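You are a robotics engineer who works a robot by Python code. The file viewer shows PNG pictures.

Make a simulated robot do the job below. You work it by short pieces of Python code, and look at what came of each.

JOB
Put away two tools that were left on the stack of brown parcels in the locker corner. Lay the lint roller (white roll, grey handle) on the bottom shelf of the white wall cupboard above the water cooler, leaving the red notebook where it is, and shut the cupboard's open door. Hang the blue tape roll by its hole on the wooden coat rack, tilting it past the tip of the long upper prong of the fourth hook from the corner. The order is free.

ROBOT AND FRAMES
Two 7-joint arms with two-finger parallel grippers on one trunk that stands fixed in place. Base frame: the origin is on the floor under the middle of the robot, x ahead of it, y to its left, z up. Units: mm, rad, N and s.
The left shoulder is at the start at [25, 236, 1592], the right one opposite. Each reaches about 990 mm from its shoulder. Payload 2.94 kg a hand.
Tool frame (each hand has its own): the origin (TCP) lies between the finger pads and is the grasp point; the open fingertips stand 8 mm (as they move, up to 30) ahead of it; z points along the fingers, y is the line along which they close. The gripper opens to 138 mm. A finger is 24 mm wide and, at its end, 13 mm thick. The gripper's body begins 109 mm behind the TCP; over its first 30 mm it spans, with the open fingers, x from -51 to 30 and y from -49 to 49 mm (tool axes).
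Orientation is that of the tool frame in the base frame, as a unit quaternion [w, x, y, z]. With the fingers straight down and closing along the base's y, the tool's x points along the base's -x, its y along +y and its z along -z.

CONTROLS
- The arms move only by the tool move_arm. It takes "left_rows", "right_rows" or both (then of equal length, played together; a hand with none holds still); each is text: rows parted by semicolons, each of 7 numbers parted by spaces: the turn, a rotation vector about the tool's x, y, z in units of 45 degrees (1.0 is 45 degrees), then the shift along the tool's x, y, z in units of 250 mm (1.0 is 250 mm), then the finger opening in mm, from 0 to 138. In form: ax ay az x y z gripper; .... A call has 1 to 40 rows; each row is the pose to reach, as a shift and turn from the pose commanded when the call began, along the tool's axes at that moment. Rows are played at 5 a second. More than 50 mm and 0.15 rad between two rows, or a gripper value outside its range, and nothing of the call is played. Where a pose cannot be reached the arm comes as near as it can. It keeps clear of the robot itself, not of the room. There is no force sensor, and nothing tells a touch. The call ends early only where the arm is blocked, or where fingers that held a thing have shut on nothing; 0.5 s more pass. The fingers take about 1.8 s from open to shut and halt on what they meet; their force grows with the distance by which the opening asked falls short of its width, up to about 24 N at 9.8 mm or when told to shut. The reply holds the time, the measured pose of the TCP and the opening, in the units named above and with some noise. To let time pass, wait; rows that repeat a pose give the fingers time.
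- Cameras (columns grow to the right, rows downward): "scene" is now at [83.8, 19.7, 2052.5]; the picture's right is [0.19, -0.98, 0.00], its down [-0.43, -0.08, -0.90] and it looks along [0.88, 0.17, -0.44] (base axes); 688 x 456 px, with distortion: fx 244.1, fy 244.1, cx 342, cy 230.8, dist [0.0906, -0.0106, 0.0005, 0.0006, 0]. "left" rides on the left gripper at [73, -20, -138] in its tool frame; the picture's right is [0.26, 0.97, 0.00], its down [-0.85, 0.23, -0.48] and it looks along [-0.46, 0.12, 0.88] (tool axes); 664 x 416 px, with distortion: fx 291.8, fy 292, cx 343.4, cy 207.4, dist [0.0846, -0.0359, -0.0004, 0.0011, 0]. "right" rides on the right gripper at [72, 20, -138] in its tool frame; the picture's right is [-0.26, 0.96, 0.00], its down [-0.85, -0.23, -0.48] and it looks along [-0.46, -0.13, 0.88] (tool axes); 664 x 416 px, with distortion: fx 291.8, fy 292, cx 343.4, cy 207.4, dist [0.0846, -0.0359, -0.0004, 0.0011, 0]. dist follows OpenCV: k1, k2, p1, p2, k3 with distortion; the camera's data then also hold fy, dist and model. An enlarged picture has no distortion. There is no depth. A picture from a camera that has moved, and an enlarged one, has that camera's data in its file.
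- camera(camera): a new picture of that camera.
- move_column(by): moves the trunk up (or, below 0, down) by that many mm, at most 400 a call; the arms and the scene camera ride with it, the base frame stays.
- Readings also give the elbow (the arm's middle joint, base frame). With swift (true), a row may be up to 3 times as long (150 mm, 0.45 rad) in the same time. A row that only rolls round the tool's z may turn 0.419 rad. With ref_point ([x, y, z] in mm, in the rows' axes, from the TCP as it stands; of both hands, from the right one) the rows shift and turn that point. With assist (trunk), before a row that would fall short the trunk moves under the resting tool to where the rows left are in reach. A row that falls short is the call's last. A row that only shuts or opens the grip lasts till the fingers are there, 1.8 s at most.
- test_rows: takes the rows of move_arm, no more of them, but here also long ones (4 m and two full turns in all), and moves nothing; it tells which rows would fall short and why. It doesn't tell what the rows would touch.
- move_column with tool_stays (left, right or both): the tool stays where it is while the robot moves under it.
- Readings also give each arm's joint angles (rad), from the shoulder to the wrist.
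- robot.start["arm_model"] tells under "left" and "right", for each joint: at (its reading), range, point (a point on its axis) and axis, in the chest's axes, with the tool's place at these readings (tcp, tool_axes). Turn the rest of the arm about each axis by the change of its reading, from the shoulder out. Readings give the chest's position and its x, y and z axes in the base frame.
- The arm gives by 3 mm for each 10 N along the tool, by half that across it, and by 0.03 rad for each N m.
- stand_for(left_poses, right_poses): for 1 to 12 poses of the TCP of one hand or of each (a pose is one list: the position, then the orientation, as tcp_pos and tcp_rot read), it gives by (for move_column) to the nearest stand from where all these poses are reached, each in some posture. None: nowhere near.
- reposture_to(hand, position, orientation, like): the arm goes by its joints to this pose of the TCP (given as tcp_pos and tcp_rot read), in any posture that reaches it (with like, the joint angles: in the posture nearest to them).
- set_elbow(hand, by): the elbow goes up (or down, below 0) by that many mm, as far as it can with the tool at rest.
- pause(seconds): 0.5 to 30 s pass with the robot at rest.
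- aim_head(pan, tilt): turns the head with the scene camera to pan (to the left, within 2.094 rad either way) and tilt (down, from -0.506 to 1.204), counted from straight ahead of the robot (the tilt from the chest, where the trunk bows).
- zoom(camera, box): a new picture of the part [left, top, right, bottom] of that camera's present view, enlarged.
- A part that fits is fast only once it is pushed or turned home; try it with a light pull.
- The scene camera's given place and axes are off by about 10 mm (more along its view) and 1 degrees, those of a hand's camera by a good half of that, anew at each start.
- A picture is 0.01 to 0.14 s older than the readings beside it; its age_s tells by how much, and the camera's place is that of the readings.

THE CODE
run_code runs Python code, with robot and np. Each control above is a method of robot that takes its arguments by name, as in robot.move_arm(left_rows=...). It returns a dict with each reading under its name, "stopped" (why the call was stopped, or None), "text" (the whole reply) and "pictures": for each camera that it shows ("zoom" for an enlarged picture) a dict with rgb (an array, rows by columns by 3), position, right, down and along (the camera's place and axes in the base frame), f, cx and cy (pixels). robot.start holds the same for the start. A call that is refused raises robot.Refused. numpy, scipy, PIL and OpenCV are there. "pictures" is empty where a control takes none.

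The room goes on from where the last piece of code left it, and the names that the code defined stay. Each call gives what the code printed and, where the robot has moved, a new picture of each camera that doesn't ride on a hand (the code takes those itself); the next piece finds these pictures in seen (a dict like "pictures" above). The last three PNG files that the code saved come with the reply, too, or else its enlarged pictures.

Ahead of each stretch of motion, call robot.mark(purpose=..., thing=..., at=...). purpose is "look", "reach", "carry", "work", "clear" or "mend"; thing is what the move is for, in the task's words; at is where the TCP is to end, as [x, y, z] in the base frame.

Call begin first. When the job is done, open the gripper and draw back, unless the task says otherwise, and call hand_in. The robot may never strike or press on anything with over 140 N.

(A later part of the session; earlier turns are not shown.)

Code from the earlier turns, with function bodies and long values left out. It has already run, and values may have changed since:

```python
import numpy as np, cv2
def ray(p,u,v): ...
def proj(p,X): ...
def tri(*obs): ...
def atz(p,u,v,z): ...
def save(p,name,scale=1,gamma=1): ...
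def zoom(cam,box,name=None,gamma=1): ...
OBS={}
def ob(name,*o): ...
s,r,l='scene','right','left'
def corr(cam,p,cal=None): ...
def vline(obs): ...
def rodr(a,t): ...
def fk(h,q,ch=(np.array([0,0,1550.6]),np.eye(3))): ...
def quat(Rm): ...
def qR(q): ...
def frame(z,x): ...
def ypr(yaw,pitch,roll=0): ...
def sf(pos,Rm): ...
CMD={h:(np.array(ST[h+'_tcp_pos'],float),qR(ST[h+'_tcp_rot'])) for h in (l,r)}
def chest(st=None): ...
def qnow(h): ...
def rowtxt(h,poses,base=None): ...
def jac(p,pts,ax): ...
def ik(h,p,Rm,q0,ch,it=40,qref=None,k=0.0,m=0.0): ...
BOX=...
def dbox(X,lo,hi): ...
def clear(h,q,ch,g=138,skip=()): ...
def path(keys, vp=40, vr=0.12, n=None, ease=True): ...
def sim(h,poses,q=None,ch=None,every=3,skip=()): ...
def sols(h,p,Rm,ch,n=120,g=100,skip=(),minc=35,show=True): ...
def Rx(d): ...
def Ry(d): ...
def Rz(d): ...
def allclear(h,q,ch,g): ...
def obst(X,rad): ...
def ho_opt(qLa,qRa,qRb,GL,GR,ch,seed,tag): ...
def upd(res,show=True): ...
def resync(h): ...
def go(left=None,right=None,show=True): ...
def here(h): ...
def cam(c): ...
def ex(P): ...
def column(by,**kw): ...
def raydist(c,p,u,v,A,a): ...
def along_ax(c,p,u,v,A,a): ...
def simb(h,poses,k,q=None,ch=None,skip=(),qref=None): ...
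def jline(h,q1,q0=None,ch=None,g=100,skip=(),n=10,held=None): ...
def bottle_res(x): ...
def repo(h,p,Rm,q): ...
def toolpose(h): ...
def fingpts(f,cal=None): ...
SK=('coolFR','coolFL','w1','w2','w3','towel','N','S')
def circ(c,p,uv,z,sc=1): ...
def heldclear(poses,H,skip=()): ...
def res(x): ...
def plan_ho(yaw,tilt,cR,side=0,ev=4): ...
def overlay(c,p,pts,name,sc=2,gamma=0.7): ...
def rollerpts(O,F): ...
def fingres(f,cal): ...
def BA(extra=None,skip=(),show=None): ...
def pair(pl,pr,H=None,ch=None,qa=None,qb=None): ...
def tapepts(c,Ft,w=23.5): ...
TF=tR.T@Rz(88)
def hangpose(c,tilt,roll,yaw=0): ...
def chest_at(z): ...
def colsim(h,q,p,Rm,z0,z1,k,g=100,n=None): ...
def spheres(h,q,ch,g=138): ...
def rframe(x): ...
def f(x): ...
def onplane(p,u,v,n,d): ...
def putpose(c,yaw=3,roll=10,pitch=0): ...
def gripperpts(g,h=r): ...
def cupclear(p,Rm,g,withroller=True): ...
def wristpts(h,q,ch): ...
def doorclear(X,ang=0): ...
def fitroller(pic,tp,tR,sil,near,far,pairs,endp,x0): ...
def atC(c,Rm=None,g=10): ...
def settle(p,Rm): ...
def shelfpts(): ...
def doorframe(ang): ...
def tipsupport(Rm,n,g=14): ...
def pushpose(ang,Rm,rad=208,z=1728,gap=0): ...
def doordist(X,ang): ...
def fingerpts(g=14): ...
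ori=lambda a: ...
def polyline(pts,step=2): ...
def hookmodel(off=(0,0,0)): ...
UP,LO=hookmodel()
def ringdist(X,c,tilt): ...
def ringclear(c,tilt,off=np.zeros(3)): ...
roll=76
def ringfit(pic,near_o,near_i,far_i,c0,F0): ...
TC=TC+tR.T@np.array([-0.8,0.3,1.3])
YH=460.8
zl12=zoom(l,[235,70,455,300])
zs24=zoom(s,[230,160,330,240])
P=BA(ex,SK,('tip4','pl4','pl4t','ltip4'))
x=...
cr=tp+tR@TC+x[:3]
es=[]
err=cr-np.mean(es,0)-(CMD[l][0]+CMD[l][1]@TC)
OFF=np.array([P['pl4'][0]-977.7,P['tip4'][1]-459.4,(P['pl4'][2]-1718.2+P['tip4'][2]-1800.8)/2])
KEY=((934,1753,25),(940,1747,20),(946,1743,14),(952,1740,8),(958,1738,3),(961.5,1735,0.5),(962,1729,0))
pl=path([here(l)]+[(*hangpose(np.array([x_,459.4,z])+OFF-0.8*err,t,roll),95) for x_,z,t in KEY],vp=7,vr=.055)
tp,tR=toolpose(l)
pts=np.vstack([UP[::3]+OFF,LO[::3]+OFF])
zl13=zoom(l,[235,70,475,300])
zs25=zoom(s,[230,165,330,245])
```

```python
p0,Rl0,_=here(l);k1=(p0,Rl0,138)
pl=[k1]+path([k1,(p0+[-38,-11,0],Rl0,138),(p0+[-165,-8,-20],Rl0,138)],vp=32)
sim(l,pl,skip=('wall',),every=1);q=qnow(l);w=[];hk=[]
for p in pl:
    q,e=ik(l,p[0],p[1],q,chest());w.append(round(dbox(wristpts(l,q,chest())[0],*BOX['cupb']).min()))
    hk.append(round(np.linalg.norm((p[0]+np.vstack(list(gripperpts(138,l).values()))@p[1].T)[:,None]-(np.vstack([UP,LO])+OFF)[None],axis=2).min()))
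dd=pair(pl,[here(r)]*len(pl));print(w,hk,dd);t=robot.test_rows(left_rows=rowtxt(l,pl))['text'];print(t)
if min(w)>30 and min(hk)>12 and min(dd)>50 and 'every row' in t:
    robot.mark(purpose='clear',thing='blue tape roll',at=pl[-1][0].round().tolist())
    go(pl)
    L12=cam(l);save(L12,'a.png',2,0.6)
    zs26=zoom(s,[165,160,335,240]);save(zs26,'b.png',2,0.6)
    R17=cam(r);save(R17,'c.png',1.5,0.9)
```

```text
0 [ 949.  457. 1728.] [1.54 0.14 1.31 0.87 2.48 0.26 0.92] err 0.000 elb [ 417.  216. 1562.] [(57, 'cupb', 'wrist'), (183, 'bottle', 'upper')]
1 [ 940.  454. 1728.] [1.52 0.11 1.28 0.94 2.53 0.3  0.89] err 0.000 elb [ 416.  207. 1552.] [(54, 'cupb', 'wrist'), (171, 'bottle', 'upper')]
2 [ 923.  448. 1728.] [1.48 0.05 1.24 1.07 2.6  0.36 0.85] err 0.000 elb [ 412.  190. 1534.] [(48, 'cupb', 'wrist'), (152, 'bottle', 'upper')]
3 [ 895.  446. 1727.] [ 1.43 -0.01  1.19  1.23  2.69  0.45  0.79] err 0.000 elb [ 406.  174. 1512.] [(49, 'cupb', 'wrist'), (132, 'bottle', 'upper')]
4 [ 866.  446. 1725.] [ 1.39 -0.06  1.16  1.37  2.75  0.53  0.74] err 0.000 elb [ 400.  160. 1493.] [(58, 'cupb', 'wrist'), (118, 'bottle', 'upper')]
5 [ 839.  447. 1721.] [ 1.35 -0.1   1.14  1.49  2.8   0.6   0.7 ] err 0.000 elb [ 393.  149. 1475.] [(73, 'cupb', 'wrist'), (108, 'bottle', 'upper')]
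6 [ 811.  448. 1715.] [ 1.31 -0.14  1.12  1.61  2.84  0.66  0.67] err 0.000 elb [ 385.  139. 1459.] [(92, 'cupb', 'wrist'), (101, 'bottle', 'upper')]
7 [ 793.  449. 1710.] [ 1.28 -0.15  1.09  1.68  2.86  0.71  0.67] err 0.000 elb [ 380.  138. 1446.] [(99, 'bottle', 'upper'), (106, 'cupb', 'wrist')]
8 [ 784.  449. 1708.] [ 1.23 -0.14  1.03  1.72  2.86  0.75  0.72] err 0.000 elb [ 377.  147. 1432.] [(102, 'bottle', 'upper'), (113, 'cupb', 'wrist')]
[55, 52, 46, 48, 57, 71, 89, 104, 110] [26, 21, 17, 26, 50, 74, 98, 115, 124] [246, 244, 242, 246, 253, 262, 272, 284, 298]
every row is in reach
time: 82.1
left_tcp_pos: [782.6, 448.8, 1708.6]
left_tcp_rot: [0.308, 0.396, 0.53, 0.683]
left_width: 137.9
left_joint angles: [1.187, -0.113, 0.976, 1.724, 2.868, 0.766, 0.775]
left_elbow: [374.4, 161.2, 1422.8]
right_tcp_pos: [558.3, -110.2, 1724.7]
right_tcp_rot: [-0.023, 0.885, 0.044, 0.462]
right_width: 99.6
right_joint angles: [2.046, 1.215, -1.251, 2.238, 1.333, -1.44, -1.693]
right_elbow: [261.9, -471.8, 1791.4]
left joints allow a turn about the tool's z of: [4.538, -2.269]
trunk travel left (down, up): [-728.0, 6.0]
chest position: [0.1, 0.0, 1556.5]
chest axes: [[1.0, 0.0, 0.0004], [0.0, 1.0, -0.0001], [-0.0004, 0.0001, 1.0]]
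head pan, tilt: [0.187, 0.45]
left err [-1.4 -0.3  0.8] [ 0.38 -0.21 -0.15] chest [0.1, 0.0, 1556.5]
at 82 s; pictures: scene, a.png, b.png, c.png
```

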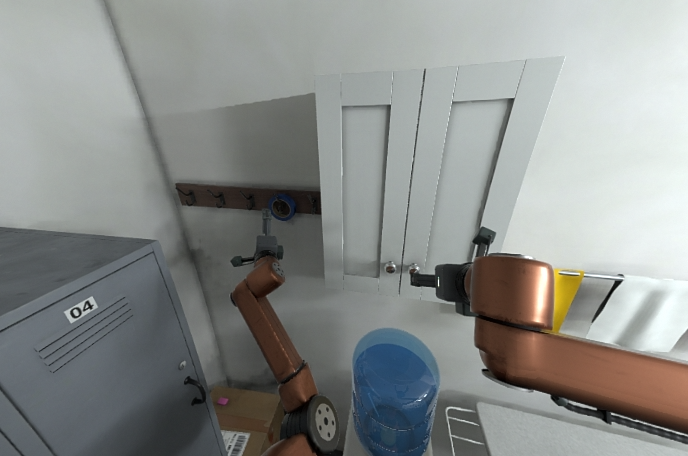

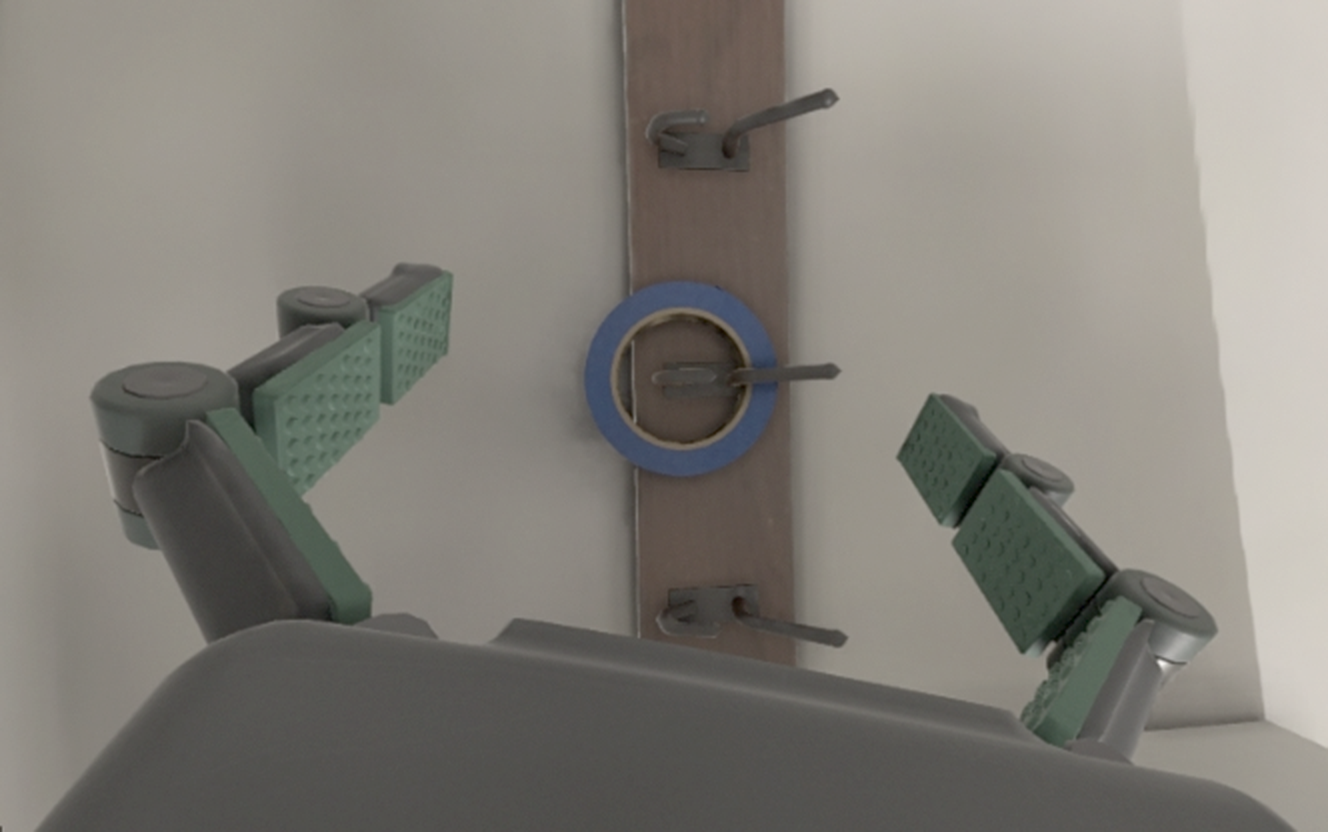

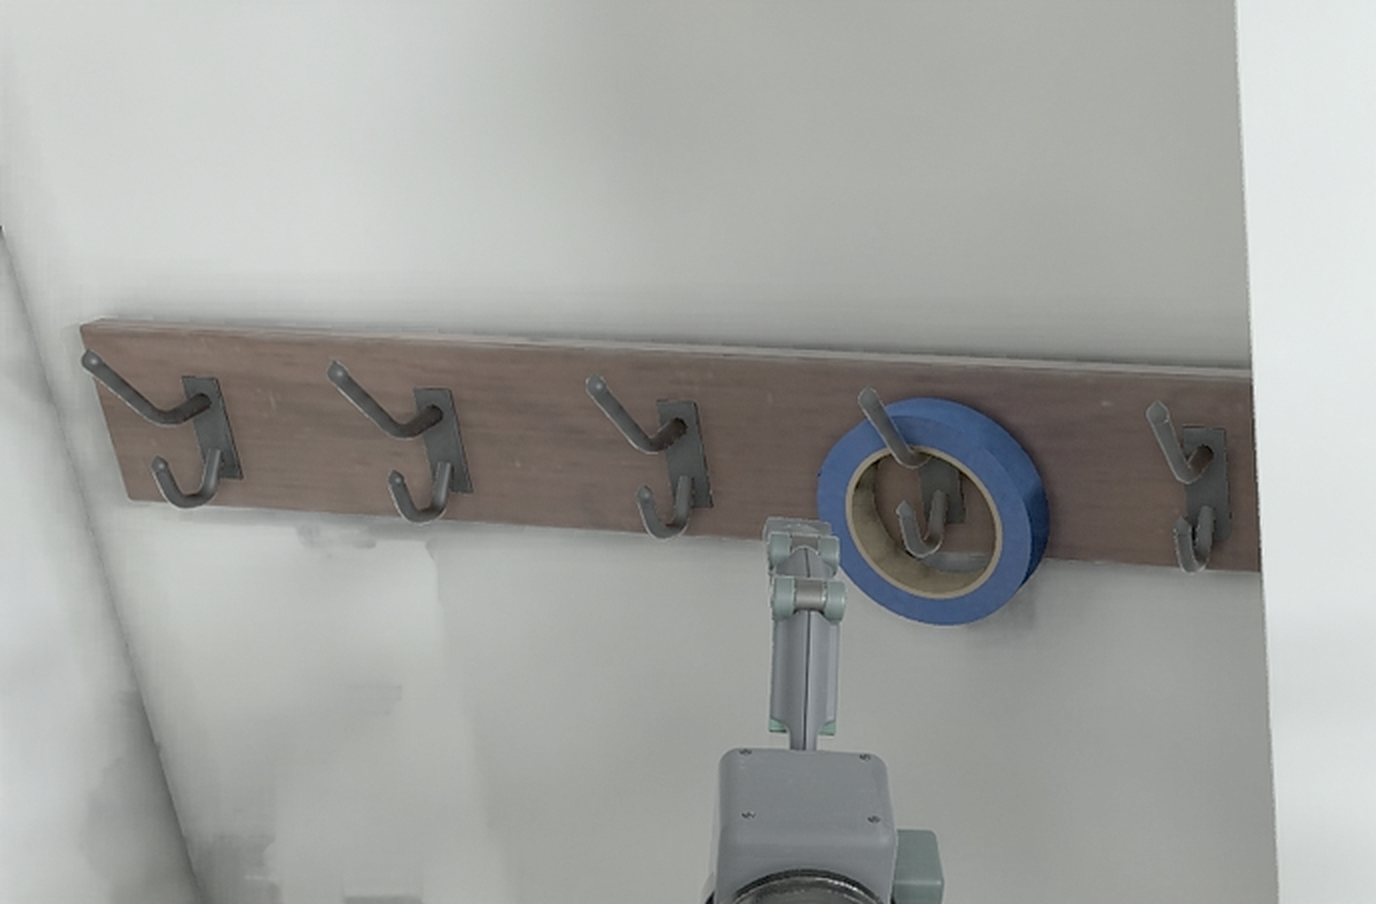

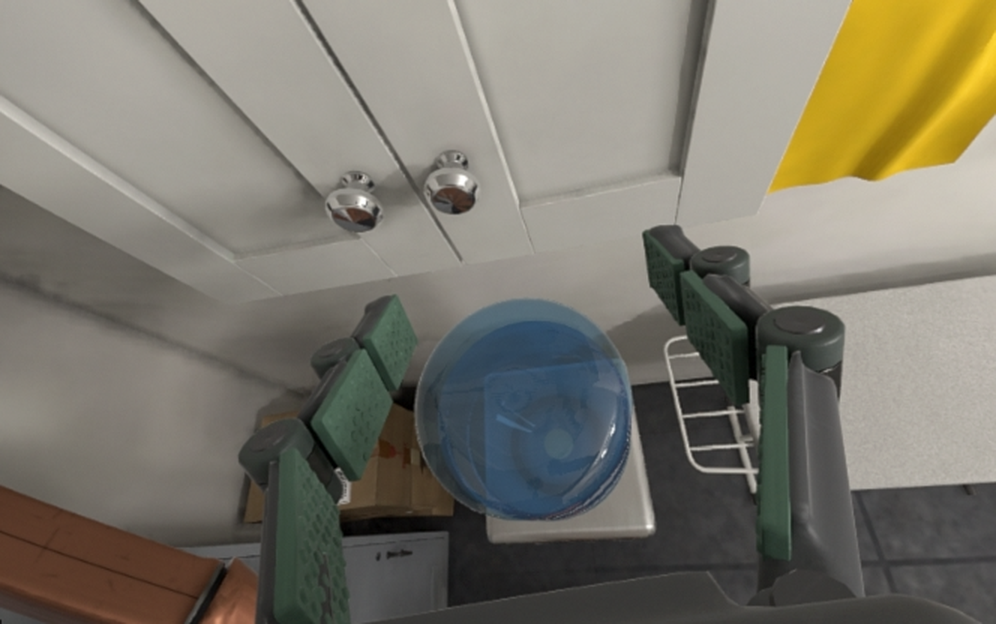

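Request:
hand_in()

```text
Handed in.
```

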